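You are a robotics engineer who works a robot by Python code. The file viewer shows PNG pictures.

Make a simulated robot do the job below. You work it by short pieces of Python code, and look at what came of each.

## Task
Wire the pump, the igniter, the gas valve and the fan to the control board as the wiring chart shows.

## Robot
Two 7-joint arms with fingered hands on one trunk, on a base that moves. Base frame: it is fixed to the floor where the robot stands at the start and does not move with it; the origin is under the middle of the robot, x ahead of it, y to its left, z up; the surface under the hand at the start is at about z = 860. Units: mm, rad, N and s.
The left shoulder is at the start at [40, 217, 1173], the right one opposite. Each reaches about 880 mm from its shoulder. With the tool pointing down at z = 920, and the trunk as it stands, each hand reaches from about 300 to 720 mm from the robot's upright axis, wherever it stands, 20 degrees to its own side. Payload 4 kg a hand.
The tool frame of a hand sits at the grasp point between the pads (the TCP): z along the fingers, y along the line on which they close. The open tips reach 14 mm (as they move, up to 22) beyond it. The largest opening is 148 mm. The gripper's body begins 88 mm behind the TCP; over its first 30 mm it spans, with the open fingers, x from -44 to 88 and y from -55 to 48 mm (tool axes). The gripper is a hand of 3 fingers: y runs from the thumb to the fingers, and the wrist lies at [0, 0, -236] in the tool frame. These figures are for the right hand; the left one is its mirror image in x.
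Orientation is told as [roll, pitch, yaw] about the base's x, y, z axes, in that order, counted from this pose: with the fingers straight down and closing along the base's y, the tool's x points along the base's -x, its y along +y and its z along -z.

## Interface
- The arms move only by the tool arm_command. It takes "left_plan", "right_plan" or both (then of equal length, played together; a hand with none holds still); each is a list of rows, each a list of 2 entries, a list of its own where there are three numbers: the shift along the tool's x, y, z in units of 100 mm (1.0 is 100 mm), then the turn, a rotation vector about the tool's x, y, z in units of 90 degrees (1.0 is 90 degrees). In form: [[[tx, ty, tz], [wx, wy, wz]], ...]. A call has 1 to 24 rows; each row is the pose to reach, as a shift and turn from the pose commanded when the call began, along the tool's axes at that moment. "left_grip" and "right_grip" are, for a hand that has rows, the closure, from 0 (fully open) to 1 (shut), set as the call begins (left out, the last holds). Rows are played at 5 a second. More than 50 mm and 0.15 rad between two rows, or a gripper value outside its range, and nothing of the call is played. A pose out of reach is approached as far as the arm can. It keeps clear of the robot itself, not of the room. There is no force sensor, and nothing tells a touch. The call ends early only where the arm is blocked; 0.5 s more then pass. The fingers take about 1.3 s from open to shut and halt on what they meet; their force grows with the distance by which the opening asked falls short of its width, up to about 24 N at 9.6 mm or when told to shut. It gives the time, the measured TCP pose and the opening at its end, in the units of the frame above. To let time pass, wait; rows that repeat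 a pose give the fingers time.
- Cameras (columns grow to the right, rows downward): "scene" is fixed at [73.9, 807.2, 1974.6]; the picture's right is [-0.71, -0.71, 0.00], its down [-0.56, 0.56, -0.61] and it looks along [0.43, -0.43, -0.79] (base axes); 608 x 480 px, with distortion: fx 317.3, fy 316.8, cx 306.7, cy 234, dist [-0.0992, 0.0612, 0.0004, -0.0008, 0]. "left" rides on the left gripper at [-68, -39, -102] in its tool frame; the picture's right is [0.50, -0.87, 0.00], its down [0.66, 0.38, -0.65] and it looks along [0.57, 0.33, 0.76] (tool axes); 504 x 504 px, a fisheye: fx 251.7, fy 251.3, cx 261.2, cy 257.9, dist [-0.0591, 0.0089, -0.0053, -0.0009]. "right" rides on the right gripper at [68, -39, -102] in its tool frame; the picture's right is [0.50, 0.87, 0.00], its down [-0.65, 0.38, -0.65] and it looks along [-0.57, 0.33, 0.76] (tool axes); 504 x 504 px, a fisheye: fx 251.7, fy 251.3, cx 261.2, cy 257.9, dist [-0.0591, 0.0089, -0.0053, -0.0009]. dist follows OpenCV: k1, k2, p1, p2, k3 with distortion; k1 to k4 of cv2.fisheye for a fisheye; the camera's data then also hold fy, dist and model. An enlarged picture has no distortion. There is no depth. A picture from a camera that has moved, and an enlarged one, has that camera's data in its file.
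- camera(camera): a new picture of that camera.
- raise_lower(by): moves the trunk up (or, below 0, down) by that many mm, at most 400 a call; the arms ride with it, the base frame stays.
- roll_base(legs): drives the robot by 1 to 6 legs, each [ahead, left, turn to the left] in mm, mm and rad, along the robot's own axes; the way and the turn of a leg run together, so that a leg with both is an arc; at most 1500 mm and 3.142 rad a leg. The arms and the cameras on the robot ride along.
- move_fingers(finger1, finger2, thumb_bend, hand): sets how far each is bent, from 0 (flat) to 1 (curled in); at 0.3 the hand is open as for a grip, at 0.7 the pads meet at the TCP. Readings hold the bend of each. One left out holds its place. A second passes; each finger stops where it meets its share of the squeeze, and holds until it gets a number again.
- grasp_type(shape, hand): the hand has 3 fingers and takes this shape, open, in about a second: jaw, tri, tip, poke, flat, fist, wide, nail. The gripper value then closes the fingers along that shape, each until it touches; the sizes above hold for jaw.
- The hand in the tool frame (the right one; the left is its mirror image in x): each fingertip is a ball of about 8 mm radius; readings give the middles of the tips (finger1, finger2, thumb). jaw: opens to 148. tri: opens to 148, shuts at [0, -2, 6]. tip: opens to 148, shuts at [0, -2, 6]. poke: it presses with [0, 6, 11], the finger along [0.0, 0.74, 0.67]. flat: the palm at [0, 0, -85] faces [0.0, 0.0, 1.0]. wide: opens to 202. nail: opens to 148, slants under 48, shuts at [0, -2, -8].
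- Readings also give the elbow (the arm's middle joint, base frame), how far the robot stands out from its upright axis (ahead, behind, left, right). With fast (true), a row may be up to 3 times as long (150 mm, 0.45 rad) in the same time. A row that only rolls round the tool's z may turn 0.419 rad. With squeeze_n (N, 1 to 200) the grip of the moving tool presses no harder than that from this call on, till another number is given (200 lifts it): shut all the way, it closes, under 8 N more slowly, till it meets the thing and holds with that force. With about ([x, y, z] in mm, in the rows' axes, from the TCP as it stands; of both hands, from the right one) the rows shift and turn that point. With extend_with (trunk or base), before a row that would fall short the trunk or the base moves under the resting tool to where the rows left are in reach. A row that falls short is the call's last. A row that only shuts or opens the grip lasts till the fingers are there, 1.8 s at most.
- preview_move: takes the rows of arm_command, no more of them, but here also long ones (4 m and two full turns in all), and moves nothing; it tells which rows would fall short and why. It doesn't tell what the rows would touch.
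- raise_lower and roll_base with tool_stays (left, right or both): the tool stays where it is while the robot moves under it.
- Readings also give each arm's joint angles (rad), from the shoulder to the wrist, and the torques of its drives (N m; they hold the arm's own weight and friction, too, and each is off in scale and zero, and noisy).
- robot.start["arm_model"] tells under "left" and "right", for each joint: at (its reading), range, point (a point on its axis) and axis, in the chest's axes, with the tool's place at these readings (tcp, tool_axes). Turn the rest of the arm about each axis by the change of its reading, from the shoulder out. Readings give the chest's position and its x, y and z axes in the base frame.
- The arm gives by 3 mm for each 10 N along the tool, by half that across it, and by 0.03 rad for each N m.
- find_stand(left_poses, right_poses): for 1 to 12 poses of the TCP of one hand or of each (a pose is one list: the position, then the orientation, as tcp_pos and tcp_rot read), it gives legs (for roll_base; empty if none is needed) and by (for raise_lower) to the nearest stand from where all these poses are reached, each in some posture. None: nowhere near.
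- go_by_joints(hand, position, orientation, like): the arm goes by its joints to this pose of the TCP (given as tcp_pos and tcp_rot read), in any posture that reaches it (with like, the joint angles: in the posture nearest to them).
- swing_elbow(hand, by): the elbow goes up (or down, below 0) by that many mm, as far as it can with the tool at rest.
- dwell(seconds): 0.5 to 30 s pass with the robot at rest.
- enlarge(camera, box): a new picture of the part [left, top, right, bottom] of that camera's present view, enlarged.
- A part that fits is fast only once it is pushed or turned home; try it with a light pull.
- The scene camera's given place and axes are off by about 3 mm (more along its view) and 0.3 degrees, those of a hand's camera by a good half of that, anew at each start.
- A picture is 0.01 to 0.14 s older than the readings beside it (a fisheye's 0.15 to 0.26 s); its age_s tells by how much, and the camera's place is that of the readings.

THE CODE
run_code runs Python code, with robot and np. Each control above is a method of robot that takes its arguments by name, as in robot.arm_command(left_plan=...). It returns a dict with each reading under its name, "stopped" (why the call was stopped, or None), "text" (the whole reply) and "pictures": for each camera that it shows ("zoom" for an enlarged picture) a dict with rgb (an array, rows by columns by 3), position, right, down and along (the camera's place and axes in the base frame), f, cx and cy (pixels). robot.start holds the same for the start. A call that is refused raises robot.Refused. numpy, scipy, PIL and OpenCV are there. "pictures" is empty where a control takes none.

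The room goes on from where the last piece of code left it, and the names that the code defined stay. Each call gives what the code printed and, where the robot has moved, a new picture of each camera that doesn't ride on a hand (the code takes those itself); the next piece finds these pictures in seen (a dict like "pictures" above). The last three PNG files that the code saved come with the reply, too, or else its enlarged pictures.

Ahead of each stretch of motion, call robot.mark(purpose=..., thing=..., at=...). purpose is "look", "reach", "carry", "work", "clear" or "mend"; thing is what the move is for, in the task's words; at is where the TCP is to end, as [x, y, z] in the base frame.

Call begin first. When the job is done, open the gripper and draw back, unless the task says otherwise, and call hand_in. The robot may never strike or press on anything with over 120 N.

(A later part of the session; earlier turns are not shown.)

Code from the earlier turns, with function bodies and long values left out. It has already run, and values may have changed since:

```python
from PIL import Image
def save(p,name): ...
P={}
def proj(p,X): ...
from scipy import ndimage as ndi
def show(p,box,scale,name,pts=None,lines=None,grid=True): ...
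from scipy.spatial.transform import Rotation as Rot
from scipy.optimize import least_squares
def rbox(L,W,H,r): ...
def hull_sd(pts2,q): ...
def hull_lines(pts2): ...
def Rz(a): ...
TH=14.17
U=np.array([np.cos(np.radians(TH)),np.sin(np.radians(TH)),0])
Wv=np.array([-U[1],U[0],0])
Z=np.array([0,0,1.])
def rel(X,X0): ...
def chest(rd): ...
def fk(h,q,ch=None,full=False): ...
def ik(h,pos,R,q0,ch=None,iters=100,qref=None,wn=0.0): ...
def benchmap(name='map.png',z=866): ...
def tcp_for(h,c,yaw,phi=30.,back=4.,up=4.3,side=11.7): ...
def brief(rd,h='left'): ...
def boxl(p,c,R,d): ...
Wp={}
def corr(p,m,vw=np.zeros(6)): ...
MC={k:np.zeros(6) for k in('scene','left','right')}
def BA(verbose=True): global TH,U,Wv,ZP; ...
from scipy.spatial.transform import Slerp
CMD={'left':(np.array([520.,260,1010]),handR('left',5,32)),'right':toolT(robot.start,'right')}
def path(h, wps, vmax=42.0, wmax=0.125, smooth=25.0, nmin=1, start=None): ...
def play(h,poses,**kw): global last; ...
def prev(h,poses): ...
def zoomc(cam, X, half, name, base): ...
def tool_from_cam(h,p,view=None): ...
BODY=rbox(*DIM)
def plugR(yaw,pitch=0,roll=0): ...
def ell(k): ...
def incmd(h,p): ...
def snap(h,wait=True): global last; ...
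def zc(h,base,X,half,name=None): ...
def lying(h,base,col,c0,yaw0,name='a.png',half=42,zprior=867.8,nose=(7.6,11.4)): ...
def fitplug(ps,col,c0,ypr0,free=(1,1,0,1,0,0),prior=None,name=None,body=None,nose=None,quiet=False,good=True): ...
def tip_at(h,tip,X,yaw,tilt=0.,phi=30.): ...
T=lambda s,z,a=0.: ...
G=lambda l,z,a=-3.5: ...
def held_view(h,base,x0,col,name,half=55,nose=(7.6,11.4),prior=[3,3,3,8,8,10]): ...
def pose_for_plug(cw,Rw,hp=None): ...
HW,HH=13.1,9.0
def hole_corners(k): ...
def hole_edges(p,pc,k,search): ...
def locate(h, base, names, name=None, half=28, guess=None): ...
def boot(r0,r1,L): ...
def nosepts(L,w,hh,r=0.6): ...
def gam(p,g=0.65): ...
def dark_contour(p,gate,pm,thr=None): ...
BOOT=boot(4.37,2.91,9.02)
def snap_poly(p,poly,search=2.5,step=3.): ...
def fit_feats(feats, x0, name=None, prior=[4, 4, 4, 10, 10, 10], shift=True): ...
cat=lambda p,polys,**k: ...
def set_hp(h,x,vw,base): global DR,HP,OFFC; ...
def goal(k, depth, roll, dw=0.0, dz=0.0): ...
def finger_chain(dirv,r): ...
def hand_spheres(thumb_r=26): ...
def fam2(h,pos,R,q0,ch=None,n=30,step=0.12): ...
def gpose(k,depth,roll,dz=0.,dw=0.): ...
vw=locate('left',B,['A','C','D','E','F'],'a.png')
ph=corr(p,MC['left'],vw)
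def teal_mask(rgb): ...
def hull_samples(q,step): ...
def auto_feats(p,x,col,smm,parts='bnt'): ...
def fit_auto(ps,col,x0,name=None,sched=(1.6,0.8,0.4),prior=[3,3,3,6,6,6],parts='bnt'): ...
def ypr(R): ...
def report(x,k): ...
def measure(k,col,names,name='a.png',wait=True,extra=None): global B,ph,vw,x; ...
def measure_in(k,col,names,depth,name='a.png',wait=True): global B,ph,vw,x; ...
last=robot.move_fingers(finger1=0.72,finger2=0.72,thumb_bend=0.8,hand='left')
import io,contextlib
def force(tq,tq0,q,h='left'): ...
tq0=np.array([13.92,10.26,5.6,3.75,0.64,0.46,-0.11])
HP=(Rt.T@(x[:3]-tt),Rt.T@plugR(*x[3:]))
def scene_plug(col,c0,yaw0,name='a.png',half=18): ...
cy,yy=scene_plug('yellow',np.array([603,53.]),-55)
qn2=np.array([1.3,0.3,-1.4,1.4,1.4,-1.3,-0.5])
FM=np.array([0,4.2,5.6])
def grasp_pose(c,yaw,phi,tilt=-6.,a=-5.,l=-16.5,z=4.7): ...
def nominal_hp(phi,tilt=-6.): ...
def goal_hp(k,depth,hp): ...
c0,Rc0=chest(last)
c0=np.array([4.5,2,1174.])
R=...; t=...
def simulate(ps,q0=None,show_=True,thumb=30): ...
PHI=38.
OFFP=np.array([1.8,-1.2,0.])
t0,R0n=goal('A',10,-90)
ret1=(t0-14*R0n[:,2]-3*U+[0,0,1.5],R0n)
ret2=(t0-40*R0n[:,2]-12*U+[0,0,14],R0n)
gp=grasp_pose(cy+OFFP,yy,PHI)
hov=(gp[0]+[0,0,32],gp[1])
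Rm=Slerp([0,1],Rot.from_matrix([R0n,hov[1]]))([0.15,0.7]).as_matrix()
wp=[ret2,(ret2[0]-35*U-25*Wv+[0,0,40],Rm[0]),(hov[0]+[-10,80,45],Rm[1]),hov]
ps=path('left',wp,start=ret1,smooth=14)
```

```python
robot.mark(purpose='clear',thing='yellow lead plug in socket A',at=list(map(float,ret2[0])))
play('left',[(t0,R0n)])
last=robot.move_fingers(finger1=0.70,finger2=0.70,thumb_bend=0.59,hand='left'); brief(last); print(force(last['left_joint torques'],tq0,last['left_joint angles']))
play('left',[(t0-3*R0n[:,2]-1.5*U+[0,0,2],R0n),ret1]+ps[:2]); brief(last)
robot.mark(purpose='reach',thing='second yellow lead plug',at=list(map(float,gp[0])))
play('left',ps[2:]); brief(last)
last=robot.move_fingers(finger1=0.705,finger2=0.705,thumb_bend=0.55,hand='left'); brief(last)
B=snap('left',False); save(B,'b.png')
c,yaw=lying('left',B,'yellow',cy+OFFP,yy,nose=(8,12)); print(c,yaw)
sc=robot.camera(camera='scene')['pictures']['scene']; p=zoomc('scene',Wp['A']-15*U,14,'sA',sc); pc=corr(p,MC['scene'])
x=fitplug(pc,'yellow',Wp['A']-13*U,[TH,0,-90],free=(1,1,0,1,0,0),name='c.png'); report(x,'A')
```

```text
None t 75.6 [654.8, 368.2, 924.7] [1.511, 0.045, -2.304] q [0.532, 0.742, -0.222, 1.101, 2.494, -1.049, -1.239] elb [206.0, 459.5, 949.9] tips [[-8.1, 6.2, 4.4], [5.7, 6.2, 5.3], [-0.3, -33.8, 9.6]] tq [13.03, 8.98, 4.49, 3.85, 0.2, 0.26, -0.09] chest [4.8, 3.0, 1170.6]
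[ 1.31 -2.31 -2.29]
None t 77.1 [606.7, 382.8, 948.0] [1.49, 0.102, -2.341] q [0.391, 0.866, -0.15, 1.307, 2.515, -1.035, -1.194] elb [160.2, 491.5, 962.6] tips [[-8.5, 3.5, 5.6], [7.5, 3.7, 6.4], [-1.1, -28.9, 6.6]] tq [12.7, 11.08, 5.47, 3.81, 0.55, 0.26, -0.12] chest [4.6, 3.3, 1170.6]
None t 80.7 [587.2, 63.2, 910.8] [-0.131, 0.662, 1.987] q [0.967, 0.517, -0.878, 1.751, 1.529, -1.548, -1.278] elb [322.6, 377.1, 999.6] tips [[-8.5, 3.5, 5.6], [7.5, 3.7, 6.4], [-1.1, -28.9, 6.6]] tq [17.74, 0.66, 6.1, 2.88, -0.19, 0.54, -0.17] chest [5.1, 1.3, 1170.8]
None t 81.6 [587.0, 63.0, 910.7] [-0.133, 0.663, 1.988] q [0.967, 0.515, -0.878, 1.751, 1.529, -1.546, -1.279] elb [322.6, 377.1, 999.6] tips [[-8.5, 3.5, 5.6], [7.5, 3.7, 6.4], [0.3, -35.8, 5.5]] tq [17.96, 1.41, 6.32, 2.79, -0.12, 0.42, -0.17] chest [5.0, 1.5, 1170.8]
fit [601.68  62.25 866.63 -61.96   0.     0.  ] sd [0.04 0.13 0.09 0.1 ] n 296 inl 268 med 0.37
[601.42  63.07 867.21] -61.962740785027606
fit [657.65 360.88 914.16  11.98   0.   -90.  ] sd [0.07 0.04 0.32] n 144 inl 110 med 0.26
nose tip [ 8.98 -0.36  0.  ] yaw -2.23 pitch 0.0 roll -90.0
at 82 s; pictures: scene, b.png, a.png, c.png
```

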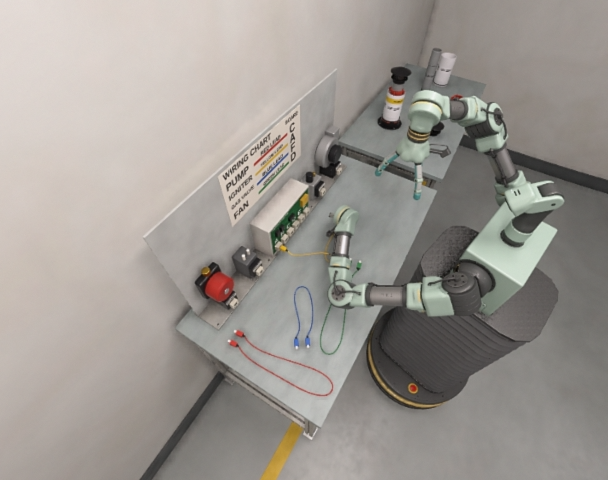

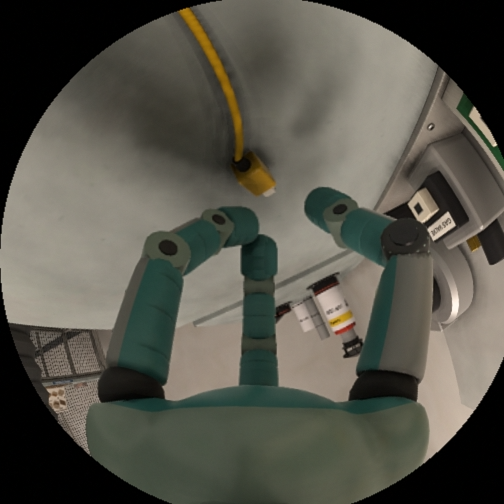

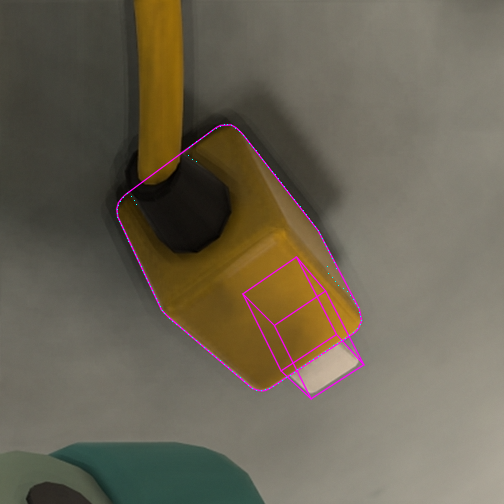

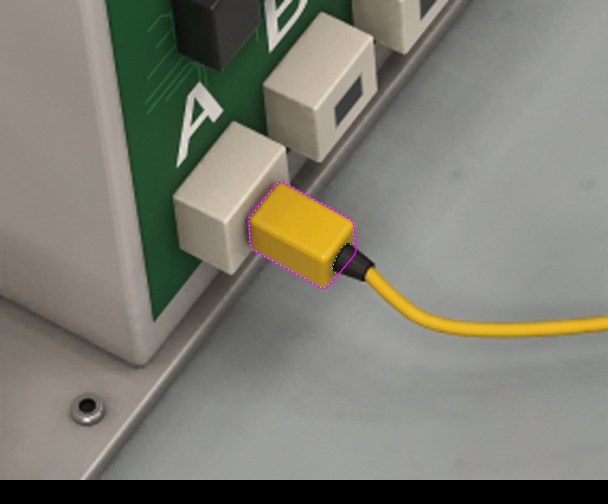

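```python
FM=np.array([0,3.8,5.9])
def descend_grasp(c,yaw,phi,col,tilt=-3.,a=-5.,z=5.2):
    global last,HP,B,x
    G=lambda l,dz:grasp_pose(c,yaw,phi,tilt,a,l,z+dz)
    play('left',path('left',[G(-20,16),G(-19.5,4),G(-17,0)],vmax=14,smooth=3),squeeze_n=200); brief(last)
    last=robot.move_fingers(finger1=0.72,finger2=0.72,thumb_bend=0.8,hand='left'); brief(last)
    t,R=CMD['left']; cw=np.array(c)+Rz(yaw)@[0,-3.5,0]; HP=(R.T@(cw-t),R.T@plugR(yaw,0,-3))
def in_hand(col,name='a.png',wait=True,starts=((0,0,0),(0,2,0),(0,-2,0),(0,0,2),(0,0,-2))):
    global B,HP
    B=snap('left',wait); t,R=CMD['left']
    p=incmd('left',zc('left',B,t+R@(HP[0]+4*HP[1][:,0]),46,'h2')); best=None
    for d in starts:
        x0=np.r_[t+R@(HP[0]+HP[1]@np.array(d)),ypr(R@HP[1])]
        try:
            with contextlib.redirect_stdout(io.StringIO()):
                xx=fit_auto([p],col,x0,None,sched=(2.5,1.5,0.8,0.4),prior=[4,4,4,10,10,10]); n=sum(len(e) for _,_,e in auto_feats(p,xx,col,0.15,'bt'))
        except Exception as ex: continue
        if best is None or n>best[0]: best=(n,xx)
    x=fit_auto([p],col,best[1],name,sched=(0.5,0.3)); Rp=plugR(*x[3:])
    HP=(R.T@(x[:3]-t),R.T@Rp); print('HP',HP[0],'hand axis in plug frame',Rp.T@R[:,2]); print('tips in plug frame',((np.array(last['left_fingertips'])@R.T+t-x[:3])@Rp).round(1).tolist())
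    return x
robot.mark(purpose='reach',thing='second yellow lead plug',at=list(map(float,grasp_pose(c,yaw,PHI)[0])))
descend_grasp(c,yaw,PHI,'yellow')
x=in_hand('yellow'); print(Rz(yaw).T@(x[:3]-c),x[3]-yaw)
```

```text
None t 83.0 [583.4, 63.9, 877.6] [-0.067, 0.661, 2.02] q [0.915, 0.511, -0.874, 1.693, 1.532, -1.494, -1.356] elb [313.9, 373.3, 985.2] tips [[-7.5, 3.8, 5.3], [7.5, 3.7, 6.4], [0.3, -35.8, 5.5]] tq [17.48, 0.69, 6.07, 2.58, -0.06, 0.34, -0.2] chest [4.7, 1.5, 1170.8]
None t 84.2 [583.8, 63.8, 877.3] [-0.067, 0.661, 2.021] q [0.915, 0.51, -0.874, 1.691, 1.532, -1.494, -1.356] elb [313.9, 373.3, 985.2] tips [[-6.5, 4.0, 4.6], [6.1, 3.9, 4.1], [-0.1, -22.4, 8.1]] tq [17.69, 1.28, 6.08, 2.91, -0.1, 0.43, -0.13] chest [5.0, 1.5, 1170.8]
fit [597.97  59.93 867.06 -65.05   0.04  -1.49] sd [0.12 0.33 0.13 0.22 0.12 0.37] sh [] n 189 med 0.37 out 2
   pts [80, 29, 80]
HP [ 1.15 -8.38 14.42] hand axis in plug frame [ 0.61  0.09 -0.78]
tips in plug frame [[-12.2, -11.9, 1.8], [-2.2, -11.7, 9.9], [-5.2, 13.6, 4.9]]
[ 1.15 -4.52 -0.16] -3.084856928602008
at 85 s; pictures: scene, a.png
```

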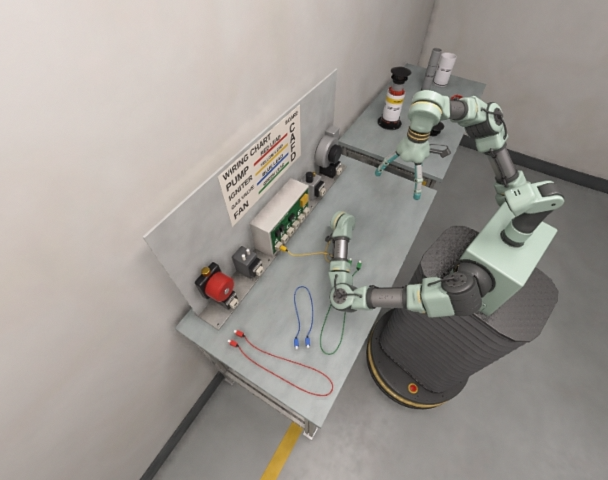

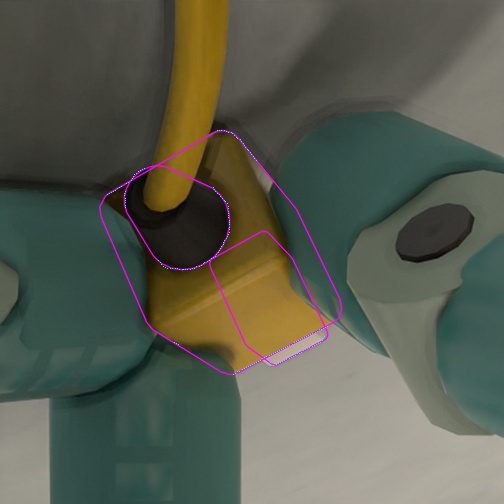

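```python
OFFC=np.array([1.8,-0.6,1.6]); DR=np.eye(3)
def plugpose(k,du,dw,dz,yaw,roll):
    t,R=pose_for_plug(Wp[k]+du*U+dw*Wv+dz*Z,plugR(yaw,0,roll)); return t+OFFC,R
t,R=CMD['left']
wp=[(t+[0,0,50],R),plugpose('IGN',-135,-300,45,-35,-15),plugpose('IGN',-105,-120,40,0,-55),plugpose('IGN',-62,-12,10,TH,-86),goal('IGN',-18,-90)]
ps=path('left',wp,smooth=16); print(len(ps)); q=simulate(ps,thumb=22); prev('left',ps[:24])
q=simulate([goal('IGN',16,-90)],q,thumb=22)
```

```text
20
[585.  64. 894.] [ 0.95  0.51 -0.87  1.69  1.57 -1.52 -1.34] 0.0 elb [320. 376. 994.] low 874.0 front -107.0
[585.  70. 926.] [ 1.01  0.54 -0.87  1.72  1.63 -1.57 -1.25] 0.0 elb [ 327.  383. 1013.] low 906.0 front -107.0
[582.  93. 939.] [ 1.01  0.59 -0.86  1.77  1.65 -1.57 -1.12] 0.0 elb [ 319.  402. 1021.] low 919.0 front -107.0
[579. 115. 949.] [ 1.02  0.65 -0.85  1.82  1.66 -1.58 -0.99] 0.0 elb [ 310.  420. 1028.] low 929.0 front -108.0
[576. 138. 959.] [ 1.02  0.71 -0.84  1.85  1.67 -1.58 -0.86] 0.0 elb [ 301.  436. 1036.] low 940.0 front -110.0
[573. 161. 969.] [ 1.03  0.76 -0.82  1.88  1.69 -1.59 -0.75] 0.0 elb [ 291.  452. 1044.] low 949.0 front -112.0
[570. 185. 972.] [ 1.    0.82 -0.78  1.89  1.71 -1.54 -0.69] 0.0 elb [ 275.  469. 1046.] low 952.0 front -113.0
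[568. 210. 972.] [ 0.94  0.89 -0.73  1.88  1.73 -1.46 -0.7 ] 0.0 elb [ 253.  486. 1043.] low 950.0 front -112.0
[567. 235. 972.] [ 0.87  0.94 -0.67  1.87  1.77 -1.38 -0.7 ] 0.0 elb [ 232.  501. 1042.] low 948.0 front -109.0
[565. 260. 971.] [ 0.8   1.   -0.61  1.85  1.81 -1.3  -0.71] 0.0 elb [ 211.  514. 1042.] low 946.0 front -106.0
[563. 284. 971.] [ 0.73  1.05 -0.56  1.82  1.85 -1.22 -0.73] 0.0 elb [ 192.  525. 1043.] low 944.0 front -104.0
[562. 309. 970.] [ 0.66  1.1  -0.51  1.79  1.91 -1.14 -0.75] 0.0 elb [ 173.  534. 1046.] low 942.0 front -98.0
[560. 334. 970.] [ 0.59  1.14 -0.46  1.75  1.98 -1.06 -0.77] 0.0 elb [ 156.  542. 1049.] low 940.0 front -92.0
[559. 359. 968.] [ 0.51  1.17 -0.4   1.7   2.07 -0.99 -0.82] 0.0 elb [ 140.  547. 1050.] low 937.0 front -86.0
[562. 384. 961.] [ 0.41  1.16 -0.32  1.61  2.2  -0.94 -0.95] 0.0 elb [ 129.  547. 1041.] low 928.0 front -78.0
[564. 409. 954.] [ 0.33  1.13 -0.24  1.52  2.34 -0.94 -1.06] 0.0 elb [ 122.  543. 1027.] low 915.0 front -69.0
[567. 433. 947.] [ 0.28  1.08 -0.17  1.41  2.47 -0.98 -1.14] 0.0 elb [ 119.  536. 1010.] low 903.0 front -61.0
[570. 458. 940.] [ 0.27  1.03 -0.11  1.29  2.58 -1.04 -1.19] 0.0 elb [121. 527. 995.] low 891.0 front -53.0
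[579. 480. 932.] [ 0.33  0.97 -0.09  1.13  2.67 -1.14 -1.21] 0.0 elb [137. 515. 983.] low 879.0 front -39.0
[589. 491. 925.] [ 0.41  0.92 -0.11  0.98  2.71 -1.25 -1.23] 0.0 elb [158. 506. 979.] low 871.0 front -27.0
every row is in reach
left fingertips at the last pose, as now bent (base frame): [[588.0, 483.0, 928.0], [596.0, 493.0, 928.0], [593.0, 488.0, 902.0]]
[622. 500. 925.] [ 0.63  0.86 -0.19  0.72  2.69 -1.38 -1.24] 0.0 elb [207. 490. 993.] low 871.0 front 7.0
at 85 s; pictures: scene
```

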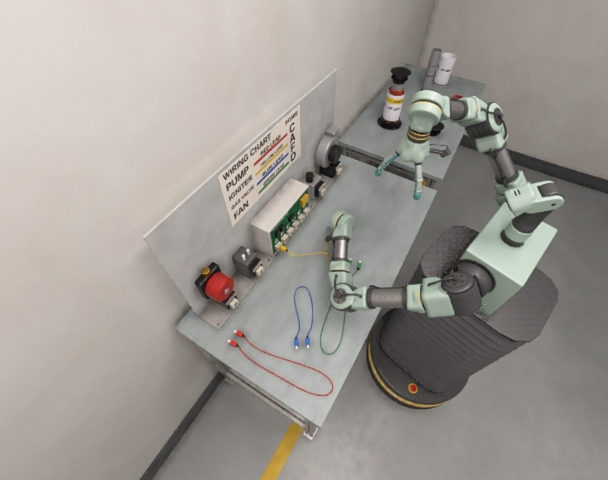

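```python
robot.mark(purpose='carry',thing='second yellow lead plug to the igniter socket',at=list(map(float,goal('IGN',10,-90)[0])))
play('left',ps); brief(last)
x=in_hand('yellow','b.png')
save(B,'c.png')
x=measure('IGN','yellow',['IGN','B','C','D','E','F'],wait=False)
```

```text
None t 89.8 [588.3, 491.5, 925.0] [1.475, 0.005, -2.227] q [0.384, 0.859, 0.056, 1.016, 2.562, -1.304, -1.133] elb [156.7, 493.4, 964.7] tips [[-7.3, 1.3, 4.0], [4.4, 1.6, 4.2], [0.0, -22.6, 8.7]] tq [10.86, 13.07, 4.89, 4.25, 0.68, 0.4, -0.17] chest [4.1, 1.6, 1173.0]
fit [600.3  482.62 914.71  13.75   0.33 -84.32] sd [0.29 0.04 0.05 0.11 0.14 0.32] sh [] n 226 med 0.45 out 6
   pts [100, 30, 96]
HP [ 0.01 -9.31 15.5 ] hand axis in plug frame [ 0.62  0.01 -0.78]
tips in plug frame [[-12.3, -11.1, 4.7], [-3.0, -10.8, 11.8], [-4.9, 13.2, 5.0]]
locate [-1.91  0.89 -0.6   1.48  0.7  -0.41] sd [0.27 0.13 0.34 0.54 1.9  0.71] {'IGN': 27, 'B': 9, 'C': 48, 'D': 48, 'E': 48, 'F': 48} med 0.45
fit [598.51 483.   911.9   13.93   0.47 -84.42] sd [0.31 0.04 0.05 0.12 0.15 0.32] sh [] n 223 med 0.4 out 4
   pts [98, 30, 95]
nose tip [-18.34  -1.81  -2.42] yaw -0.28 pitch 0.47 roll -84.42
true-cmd [-1.84  1.01 -2.72] plug in hand [-0.01 -9.35 15.79] was [ 0.01 -9.31 15.5 ] tq [11.47, 13.09, 4.86, 4.19, 0.67, 0.4, -0.1] elbow [156.7, 493.4, 964.7]
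at 90 s; pictures: scene, b.png, c.png, a.png
```

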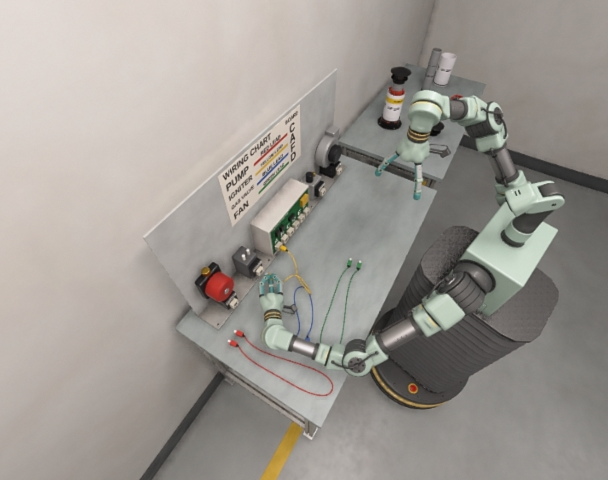

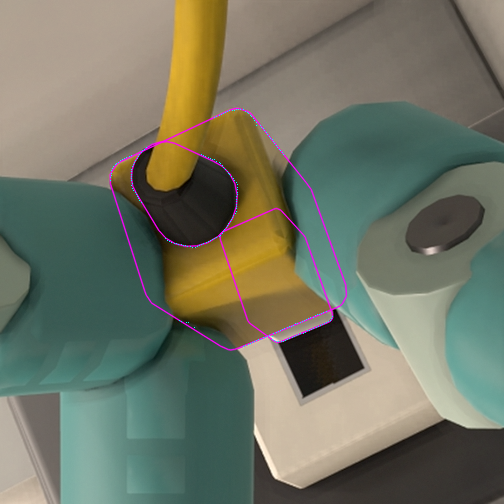

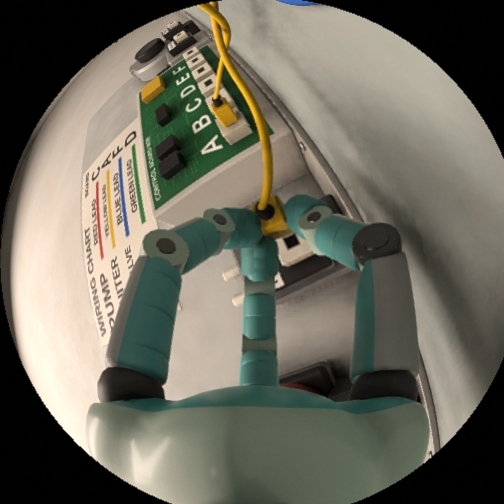

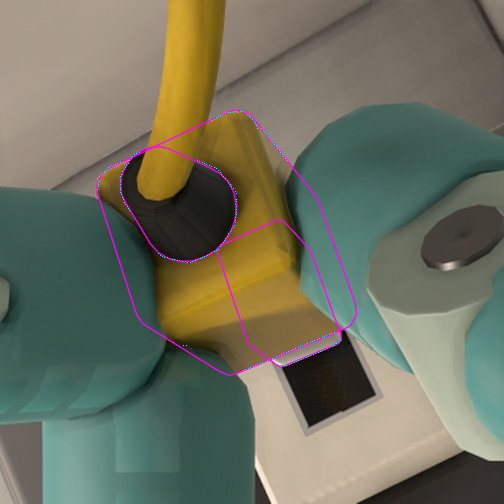

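```python
set_hp('left',x,vw,B)
def lowest(g,thumb=22):
    Sx=hand_spheres(thumb); Wd=Sx[:,:3]@g[1].T+g[0]-OFFC; lo=Wd[:,2]-Sx[:,3]; return [(int(i),round(float(lo[i]),1)) for i in np.argsort(lo)[:4]], 'wrist',lo[-2].round(1)
RO=-87.5
print(lowest(goal('IGN',10,RO)))
play('left',[goal('IGN',d,r,dz=z) for d,r,z in[(-14,-85.5,-0.8),(-8,-87,0),(-4.5,RO,0),(-3,RO,0)]])
x=measure('IGN','yellow',['IGN','C','D','E','F']); brief(last)
```

```text
([(41, 867.2), (42, 867.2), (52, 868.1), (43, 870.0)], 'wrist', np.float64(877.5))
locate [-1.55 -0.12 -1.61  1.87  0.89  2.18] sd [0.3  0.14 0.37 0.84 1.91 0.84] {'IGN': 13, 'C': 45, 'D': 48, 'E': 48, 'F': 47} med 0.41
fit [612.65 487.92 914.92  14.09   0.26 -87.82] sd [0.3  0.04 0.06 0.11 0.18 0.33] sh [] n 222 med 0.4 out 5
   pts [100, 27, 95]
nose tip [-3.42 -0.45  0.68] yaw -0.12 pitch 0.26 roll -87.82
true-cmd [-2.91  0.49 -1.87] plug in hand [ 0.61 -9.43 16.09] was [-0.01 -9.33 15.8 ] tq [12.37, 12.77, 4.02, 4.61, 0.74, 0.36, -0.09] elbow [185.0, 477.9, 959.4]
None t 92.7 [601.6, 496.6, 927.7] [1.523, -0.016, -2.229] q [0.483, 0.784, 0.145, 0.881, 2.51, -1.442, -1.1] elb [185.0, 477.9, 959.4] tips [[-7.3, 1.3, 4.0], [4.4, 1.6, 4.2], [0.0, -22.6, 8.7]] tq [12.37, 12.77, 4.02, 4.61, 0.74, 0.36, -0.09] chest [4.0, 3.2, 1172.0]
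at 93 s; pictures: scene, a.png
```

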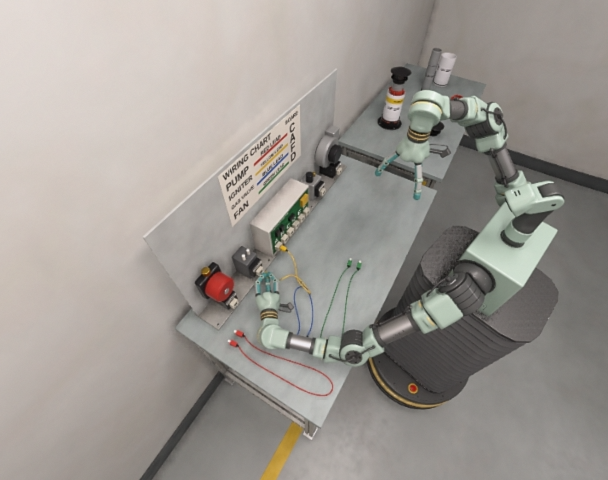

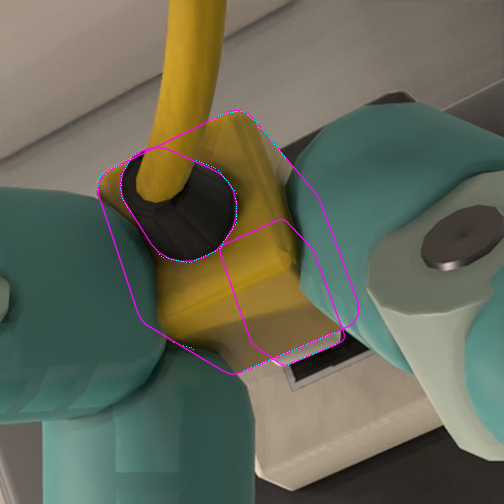

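```python
def push_rows(k,ro,ds):
    return [goal(k,d,ro+(-90-ro)*0.4*np.clip((d-3)/6,0,1),dw=-0.18*np.clip(d-5,0,7.5)) for d in ds]
def F_now(): return force(last['left_joint torques'],tq0,last['left_joint angles'])
set_hp('left',x,vw,B); tq0=np.array(last['left_joint torques'])
robot.mark(purpose='work',thing='second yellow lead plug: press it home in the igniter socket',at=list(map(float,goal('IGN',10,-90)[0])))
play('left',push_rows('IGN',RO,(-2,-0.5,1.5,3.5,5.5,7.5))); F=F_now(); print(F,rel(np.array(last['left_tcp_pos']),CMD['left'][0]))
if F[0]<12:
    play('left',push_rows('IGN',RO,(9.5,11.5,13.5,15))); print(F_now(),rel(np.array(last['left_tcp_pos']),CMD['left'][0]))
x=measure_in('IGN','yellow',['C','D','E','F'],8); print(F_now())
```

```text
[ 8.26 -1.93 -0.07] [-2.79  0.26 -0.85]
[14.83 -5.51  2.82] [-2.93  2.04 -3.2 ]
locate [-0.19  0.05 -1.19  0.03  0.32 -0.93] sd [1.14 0.95 0.54 1.49 1.94 1.58] {'C': 19, 'D': 48, 'E': 46} med 0.22
fit [624.05 490.51 915.19   8.82   1.9  -88.62] sd [0.26 0.04 0.06 0.13 0.18 0.37] sh [] n 224 med 0.48 out 3
   pts [115, 109]
nose tip [ 8.15 -2.85  0.29] yaw -5.39 pitch 1.9 roll -88.62
true-cmd [-4.44  0.84 -4.39] plug in hand [-3.35 -5.99 12.54] was [ 0.57 -9.4  16.11] tq [18.19, 10.64, 3.74, 6.0, 1.29, 1.72, -0.19] tips [[-7.5, 5.9, 5.7], [4.9, 4.8, 4.8], [0.1, -21.3, 7.9]] elbow [209.3, 474.7, 973.8]
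[12.39 -5.39  2.01]
at 96 s; pictures: scene, a.png
```

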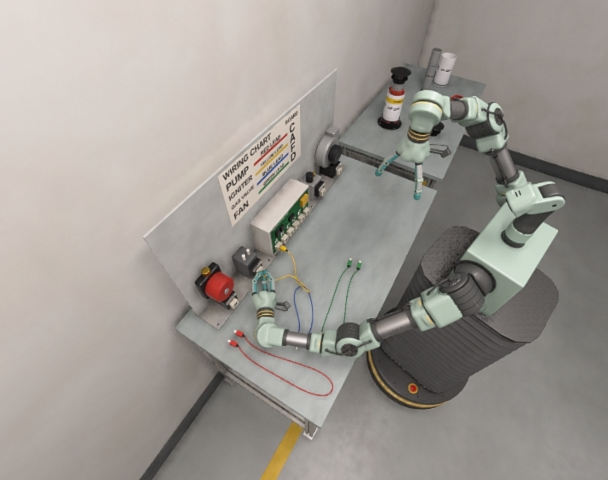

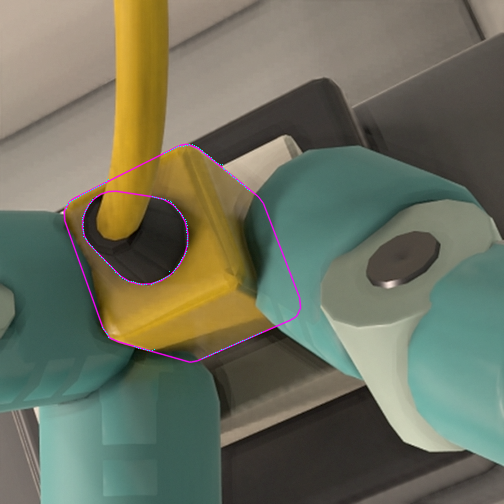

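```python
sc=robot.camera(camera='scene')['pictures']['scene']; rc=robot.camera(camera='right')['pictures']['right']
vr=locate('right',rc,['IGN','B','C','D','E','F','GAS','PUMP'],half=20,guess=np.array([0,0,0,0,0,0.]))
a=zoomc('scene',Wp['IGN']-10*U,12,'s5',sc); b=zoomc('right',Wp['IGN']-10*U,16,'r5',rc)
pa=corr(a,MC['scene']); pb=corr(b,MC['right'],vr)
def ov(p,pc,k,xx): 
    Rp=plugR(*xx[3:]); H,W=p['rgb'].shape[:2]
    return np.pad(show(gam(p,0.8),(0,0,W,H),1,None,lines=hull_lines(proj(pc,BODY@Rp.T+xx[:3]))+hull_lines(proj(pc,BOOT@Rp.T+xx[:3]))+boxl(pc,Wp[k]+8*U,Rz(TH),[16,29,25]),grid=False),((0,504-H),(0,0),(0,0)))
Image.fromarray(np.hstack([ov(a,pa,'IGN',x),ov(b,pb,'IGN',x)])).save('a.png')
show(gam(P['h2']),(0,0,504,504),2,'b.png',lines=boxl(ph,Wp['IGN']+8*U,Rz(TH),[16,29,25]))
```

```text
locate [-1.28  1.53 -1.71  1.18  0.19  0.86] sd [0.82 0.41 0.73 0.63 1.6  0.37] {'IGN': 12, 'B': 48, 'C': 48, 'D': 48, 'E': 48, 'F': 48, 'GAS': 48, 'PUMP': 35} med 0.44
at 96 s; pictures: a.png, b.png
```

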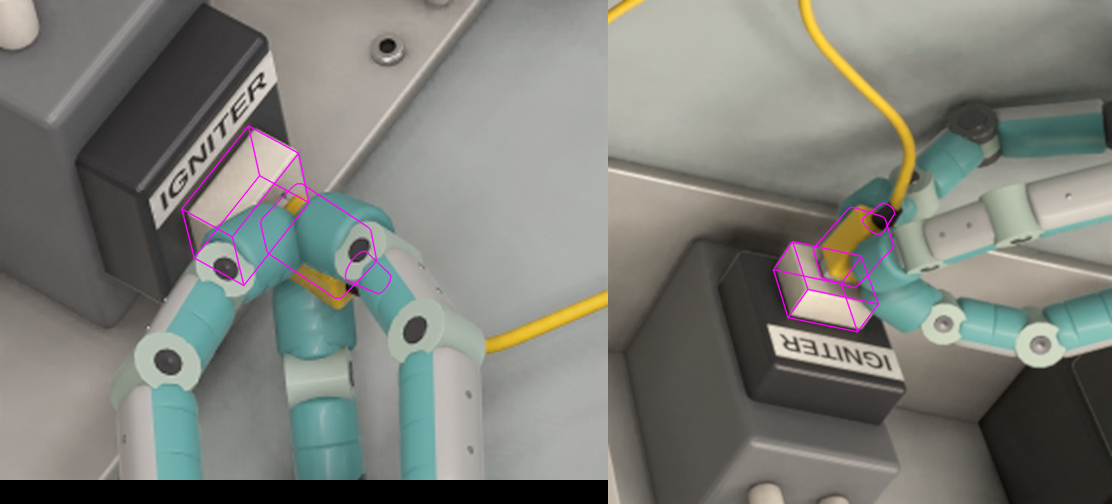

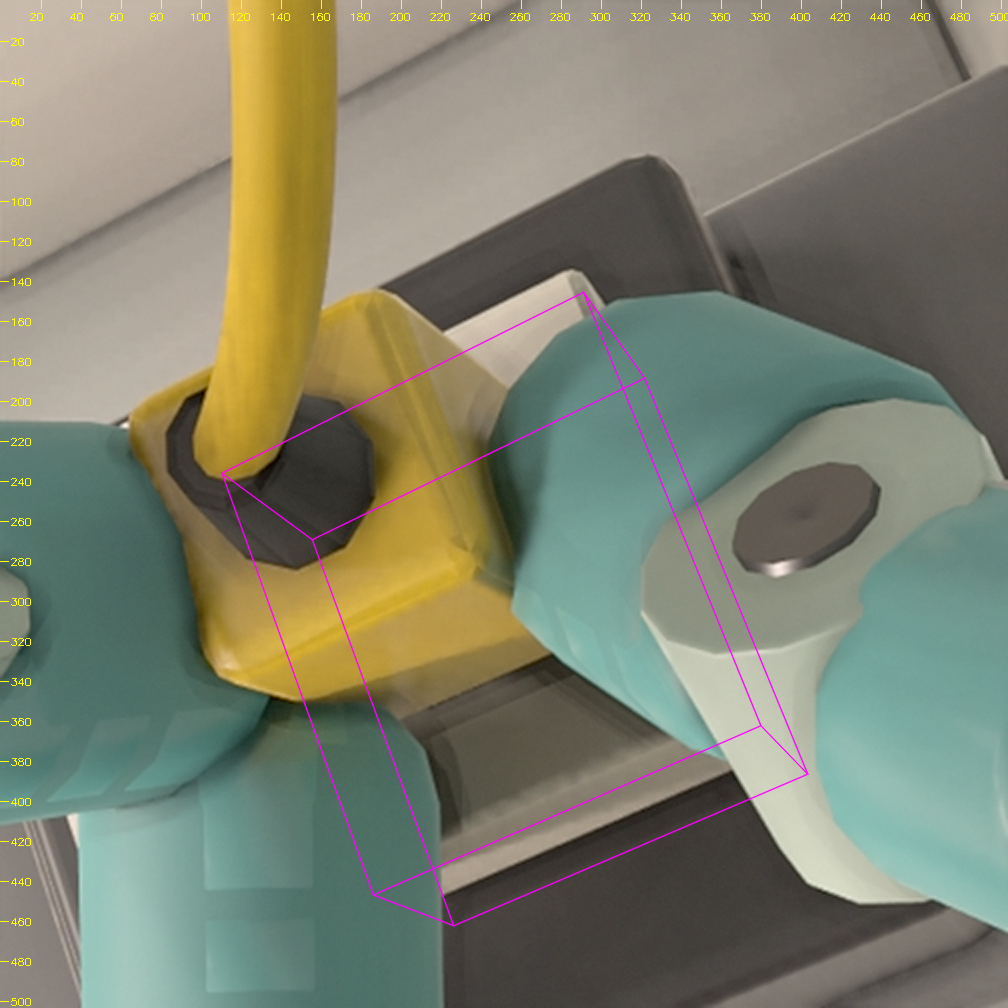

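```python
SB=rbox(19,29,25,1.0)+[9.5,0,0]
SB=np.vstack([SB[SB[:,0]<5],SB[SB[:,0]<5][SB[SB[:,0]<5][:,0]>0.9]*[0,1,1]+[16,0,0]])
def block_edges(p,pc,k,smm):
    q=proj(pc,SB@Rz(TH).T+Wp[k]); pm=p['f']/((Wp[k]-pc['position'])@pc['along']); c,n=hull_samples(q,max(3,pm/2))
    f=ndi.gaussian_filter(p['rgb'].astype(float),(0.7,0.7,0)); td=ndi.distance_transform_edt(~teal_mask(p['rgb'])); H,W=td.shape
    sr=max(smm*pm,2.5); ts=np.arange(-sr-4,sr+4.01,0.25); E=[]
    for ci,ni in zip(c,n):
        xy=ci+ts[:,None]*ni
        if xy.min()<1 or xy[:,0].max()>W-2 or xy[:,1].max()>H-2: continue
        pr=np.stack([ndi.map_coordinates(f[...,j],[xy[:,1],xy[:,0]],order=1) for j in range(3)],1); v=pr[:,0]; d=-np.gradient(ndi.gaussian_filter1d(v,2))
        J=[j for j in range(16,len(ts)-16) if d[j]>=d[j-1] and d[j]>d[j+1] and d[j]>1.5]
        def beige(cc): return cc[0]>70 and cc[0]>=cc[1]>=cc[2] and 0.06<(cc[0]-cc[2])/cc[0]<0.3
        def bg(cc): return (np.ptp(cc)<0.2*cc.max()+5) or (cc[1]>cc[0] and cc[1]>1.15*cc[2])
        J=[j for j in J if beige(pr[j-14]) and bg(pr[j+14]) and v[j+14]<0.72*v[j-14]]
        if not J: continue
        j=max(J,key=lambda j:d[j]); 
        if td[int(xy[j,1]),int(xy[j,0])]<0.8*pm: continue
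        E.append(xy[j])
    return np.array(E).reshape(-1,2),pm
def locate(h,base,names,name=None,half=28,guess=None,block=None):
    pics={}
    for k in names:
        u,v=proj(corr(base,MC[h]),Wp[k])[0]
        if np.hypot(u-261,v-258)>235: continue
        pics[k]=zoomc(h,Wp[k],half,None,base)
    pb=zoomc(h,Wp[block]+4*U,46,None,base) if block else None
    vw=np.zeros(6) if guess is None else guess.copy()
    for smm,fs in ((3.5,6),(2,3),(1,2),(0.5,1)):
        E={}
        for k,p in pics.items():
            pc=corr(p,MC[h],vw); q=proj(pc,hole_corners(k)); pm=np.linalg.norm(q[1]-q[0])/HW
            E[k]=(hole_edges(p,pc,k,max(smm*pm,3.5)),pm)
        if block: EB,pmb=block_edges(pb,corr(pb,MC[h],vw),block,smm)
        def res(z,raw=False):
            r=[]
            for k,p in pics.items():
                e,pm=E[k]
                if len(e)==0: continue
                q=proj(corr(p,MC[h],z),hole_corners(k)); a=q[e[:,0].astype(int)]; b=q[(e[:,0].astype(int)+1)%4]; t_=(b-a)/np.linalg.norm(b-a,axis=1)[:,None]
                r.append(((e[:,1]-a[:,0])*t_[:,1]-(e[:,2]-a[:,1])*t_[:,0])/max(0.6,0.12*pm))
            if block and len(EB): r.append(hull_sd(proj(corr(pb,MC[h],z),SB@Rz(TH).T+Wp[block]),EB)/(0.2*pmb))
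            r=np.concatenate(r)
            if raw: return r
            return np.r_[np.sign(r)*fs*np.sqrt(np.log1p((r/fs)**2))*0.6,(z-(0 if guess is None else guess))/[2,2,2,2,2,2]]
        s=least_squares(res,vw); vw=s.x
    r=res(vw,True); sd=np.sqrt(np.diag(np.linalg.inv(s.jac.T@s.jac)))
    print('locate',vw,'sd',sd,{k:len(E[k][0]) for k in E},'block',len(EB) if block else 0,'med',np.median(abs(r)).round(2))
    if name and block:
        show(gam(pb,0.8),(0,0,504,504),1,name,lines=hull_lines(proj(corr(pb,MC[h],vw),SB@Rz(TH).T+Wp[block])),pts=EB,grid=False)
    return vw
def measure_in(k,col,names,depth,name='a.png',wait=True,bname=None):
    global B,vw,ph,x
    B=snap('left',wait); vw=locate('left',B,names,bname,block=k)
    tt,Rt=tool_from_cam('left',B); tt=tt+vw[:3]
    p=zc('left',B,CMD['left'][0]+CMD['left'][1]@(HP[0]+2*HP[1][:,0]),48,'h2'); ph=corr(p,MC['left'],vw); best=None
    for dd,yw,pit in ((0,0,0),(0,-4,0),(0,0,4),(0,0,-4),(0,4,0),(-3,-4,3)):
        Rp=plugR(TH+yw,pit,-90)
        try:
            with contextlib.redirect_stdout(io.StringIO()):
                xx=fit_auto([ph],col,np.r_[Wp[k]+(depth+dd-23)*Rp[:,0],TH+yw,pit,-90],None,sched=(2,1,0.5),parts='bt'); n=sum(len(e) for _,_,e in auto_feats(ph,xx,col,0.15,'bt'))
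        except Exception: continue
        if best is None or n>best[0]: best=(n,xx)
        if n>190: break
    x=fit_auto([ph],col,best[1],name,sched=(0.5,0.3),parts='bt'); report(x,k)
    print('true-cmd',rel(tt,CMD['left'][0]),'plug in hand',Rt.T@(x[:3]-tt),'was',HP[0],'F',F_now(),'elbow',last['left_elbow'])
    print('tips in plug frame',((np.array(last['left_fingertips'])@Rt.T+tt-x[:3])@plugR(*x[3:])).round(1).tolist())
    return x
x=measure_in('IGN','yellow',['C','D','E','F'],7,wait=False,bname='b.png')
```

```text
locate [-1.71  2.32 -0.86  2.02  0.46 -1.35] sd [0.36 0.17 0.34 0.82 1.92 1.09] {'C': 18, 'D': 48, 'E': 47} block 59 med 0.46
fit [622.44 492.67 915.46   8.76   1.82 -88.55] sd [0.26 0.04 0.06 0.13 0.18 0.36] sh [] n 230 med 0.57 out 1
   pts [118, 112]
nose tip [ 7.12 -0.38  0.59] yaw -5.45 pitch 1.82 roll -88.55
true-cmd [-5.37  3.4  -4.06] plug in hand [-3.48 -6.06 12.54] was [ 0.57 -9.4  16.11] F [12.39 -5.39  2.01] elbow [209.3, 474.7, 973.8]
tips in plug frame [[-7.4, -12.1, 2.3], [0.9, -10.7, 11.6], [-0.9, 15.3, 5.6]]
at 96 s; pictures: b.png, a.png
```

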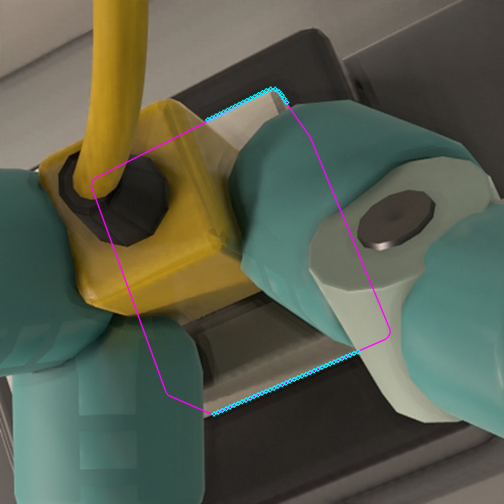

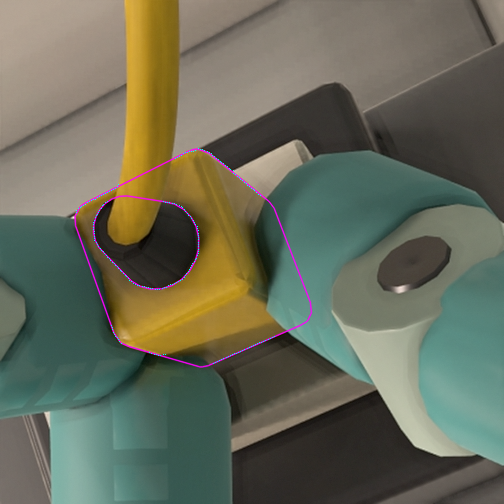

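```python
def nudge(k,dyaw=0.,du=0.,dw=0.,dz=0.,start=None):
    t,R=start or CMD['left']; piv=Wp[k]+3*U+OFFC; Q=Rz(dyaw)
    return piv+Q@(t-piv)+du*U+dw*Wv+dz*Z,Q@R
play('left',[nudge('IGN',2.5,-0.5),nudge('IGN',5,0,-0.2),nudge('IGN',5,1.5,-0.5),nudge('IGN',5,3,-0.9)]); print(F_now())
x=measure_in('IGN','yellow',['C','D','E','F'],8.5,bname='b.png')
```

```text
[16.19 -4.95  2.17]
locate [-0.7   1.22 -0.56  3.23  0.67 -2.09] sd [0.39 0.26 0.33 0.83 1.92 1.46] {'C': 27, 'D': 48} block 56 med 0.34
fit [624.66 491.51 915.42  12.99   1.26 -88.66] sd [0.26 0.04 0.05 0.17 0.17 0.39] sh [] n 205 med 0.31 out 0
   pts [96, 109]
nose tip [ 9.09 -0.36  0.78] yaw -1.22 pitch 1.26 roll -88.66
true-cmd [-5.75  3.95 -2.82] plug in hand [-4.   -7.34 11.93] was [ 0.57 -9.4  16.11] F [14.88 -4.89  2.45] elbow [187.0, 469.7, 953.5]
tips in plug frame [[-6.1, -13.0, 2.6], [1.7, -12.0, 11.4], [-0.3, 14.0, 5.6]]
at 98 s; pictures: scene, b.png, a.png
```

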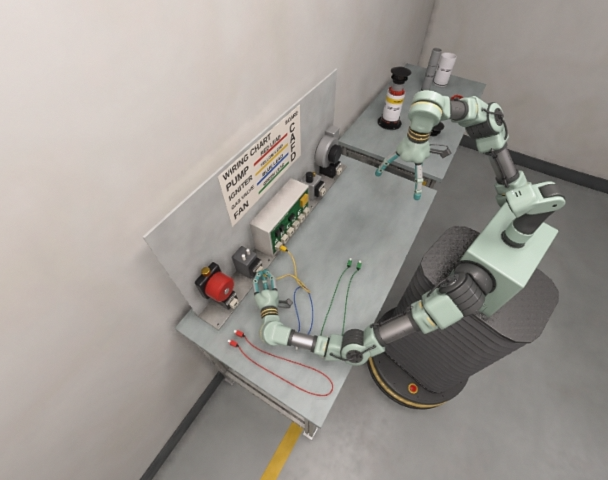

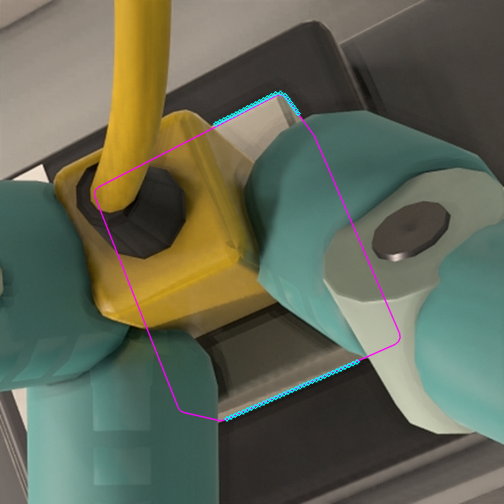

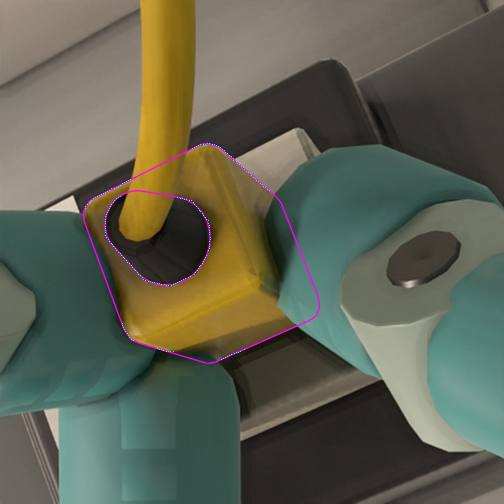

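```python
play('left',[nudge('IGN',0,1.6,-0.5),nudge('IGN',0,3.2,-1.0)]); print(F_now())
x=measure_in('IGN','yellow',['C','D','E','F'],9.3,bname='b.png')
```

```text
[16.72 -6.05  2.32]
locate [-1.44  1.79 -1.23  4.24  0.97 -1.93] sd [0.38 0.25 0.32 0.8  1.93 1.41] {'C': 25, 'D': 48} block 56 med 0.35
fit [626.39 491.59 915.2   13.78   0.68 -87.93] sd [0.25 0.03 0.05 0.16 0.16 0.35] sh [] n 207 med 0.3 out 2
   pts [99, 108]
nose tip [10.79 -0.38  0.79] yaw -0.42 pitch 0.68 roll -87.93
true-cmd [-7.13  4.65 -2.88] plug in hand [-4.11 -7.52 11.88] was [ 0.57 -9.4  16.11] F [17.43 -5.96  2.13] elbow [188.4, 469.7, 955.2]
tips in plug frame [[-5.8, -13.2, 2.9], [2.1, -12.0, 11.6], [-0.2, 13.9, 5.5]]
at 99 s; pictures: scene, b.png, a.png
```

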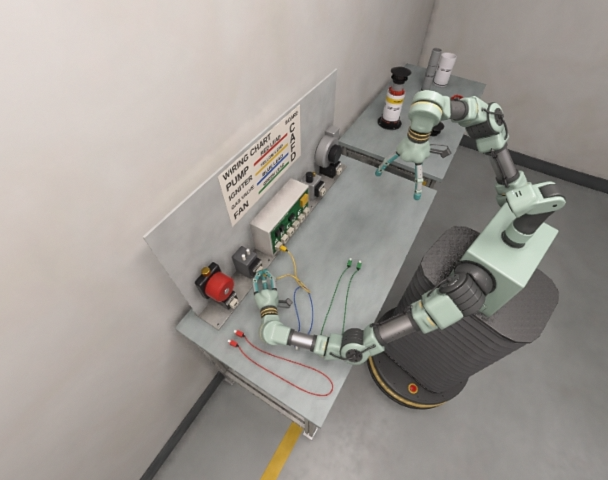

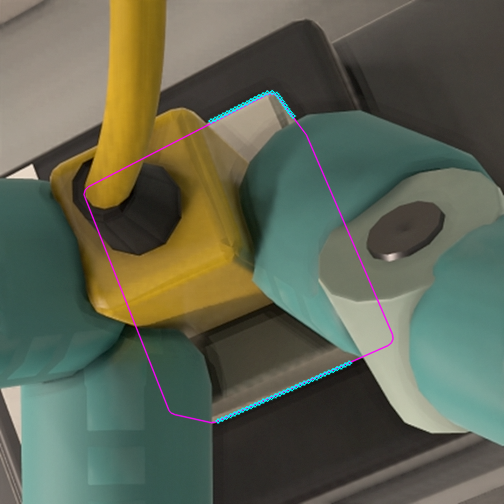

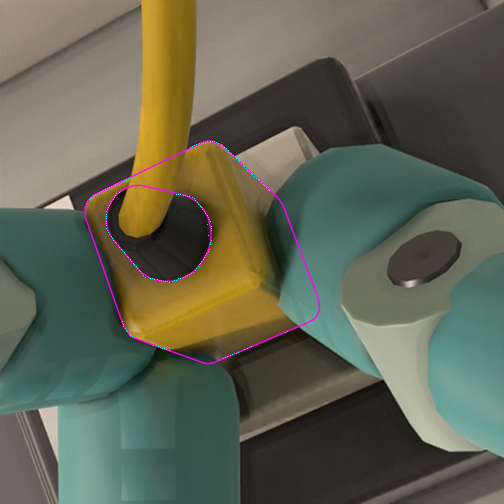

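```python
play('left',[nudge('IGN',0,1.3,-0.4),nudge('IGN',0,2.6,-0.8)]); print(F_now())
x=measure_in('IGN','yellow',['C','D','E','F'],10.5,bname=None)
```

```text
[19.84 -8.02  1.27]
locate [-0.49  0.01 -0.99  3.1   0.66 -1.62] sd [0.38 0.24 0.31 0.76 1.93 1.39] {'C': 23, 'D': 48} block 56 med 0.32
fit [626.82 491.56 914.95  14.03  -0.06 -87.74] sd [0.24 0.03 0.05 0.15 0.15 0.34] sh [] n 225 med 0.23 out 2
   pts [116, 109]
nose tip [11.21 -0.42  0.84] yaw -0.18 pitch -0.06 roll -87.74
true-cmd [-7.07  4.95 -2.16] plug in hand [-5.47 -8.59 10.13] was [ 0.57 -9.4  16.11] F [17.86 -7.39  0.32] elbow [192.3, 469.4, 954.3]
tips in plug frame [[-5.1, -12.5, 2.6], [3.3, -12.8, 10.5], [1.0, 13.8, 5.2]]
at 100 s; pictures: scene, a.png
```

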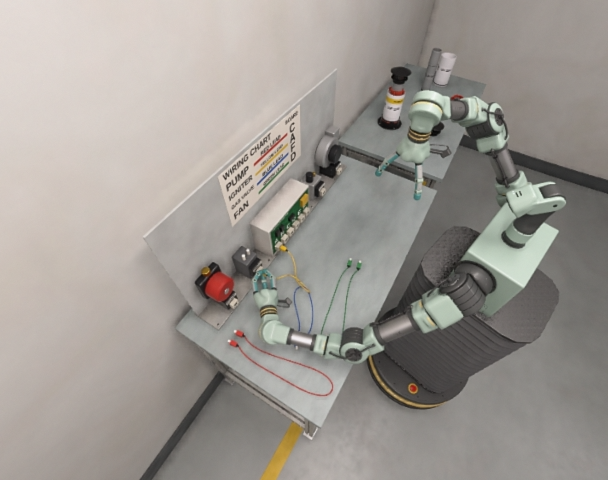

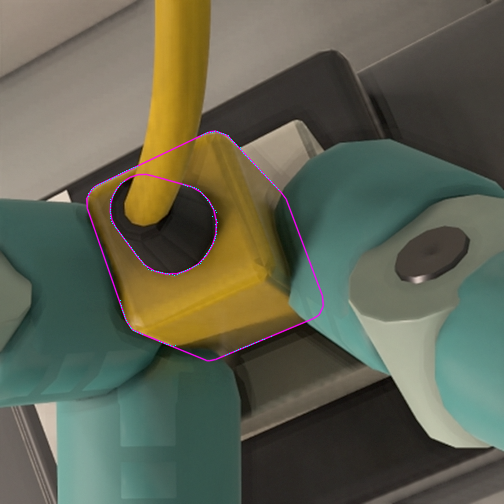

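```python
robot.mark(purpose='work',thing='second yellow lead plug: light pull to check it holds in the igniter',at=list(map(float,nudge('IGN',0,-8,4)[0])))
neutral=nudge('IGN',0,-5.5,3.8)
play('left',[nudge('IGN',0,-3,2),neutral,nudge('IGN',0,-8.5,4.3)]); print(F_now())
x=measure_in('IGN','yellow',['C','D','E','F'],10,bname=None)
acc=benchmap('b.png')
```

```text
[-1.89  0.41  1.41]
locate [-0.86  1.8  -1.05  3.26  0.74 -2.18] sd [0.37 0.24 0.32 0.79 1.92 1.38] {'C': 26, 'D': 48} block 56 med 0.32
fit [626.77 491.55 915.02  14.07   0.13 -88.53] sd [0.27 0.03 0.05 0.15 0.16 0.39] sh [] n 202 med 0.31 out 2
   pts [92, 110]
nose tip [11.16 -0.41  0.83] yaw -0.14 pitch 0.13 roll -88.53
true-cmd [-0.7   1.14 -1.4 ] plug in hand [-4.34 -9.25 11.85] was [ 0.57 -9.4  16.11] F [-2.18 -0.01  1.38] elbow [183.9, 468.3, 950.1]
tips in plug frame [[-7.4, -12.5, 4.2], [2.6, -12.2, 11.4], [0.6, 13.2, 5.4]]
at 102 s; pictures: scene, a.png, b.png
```

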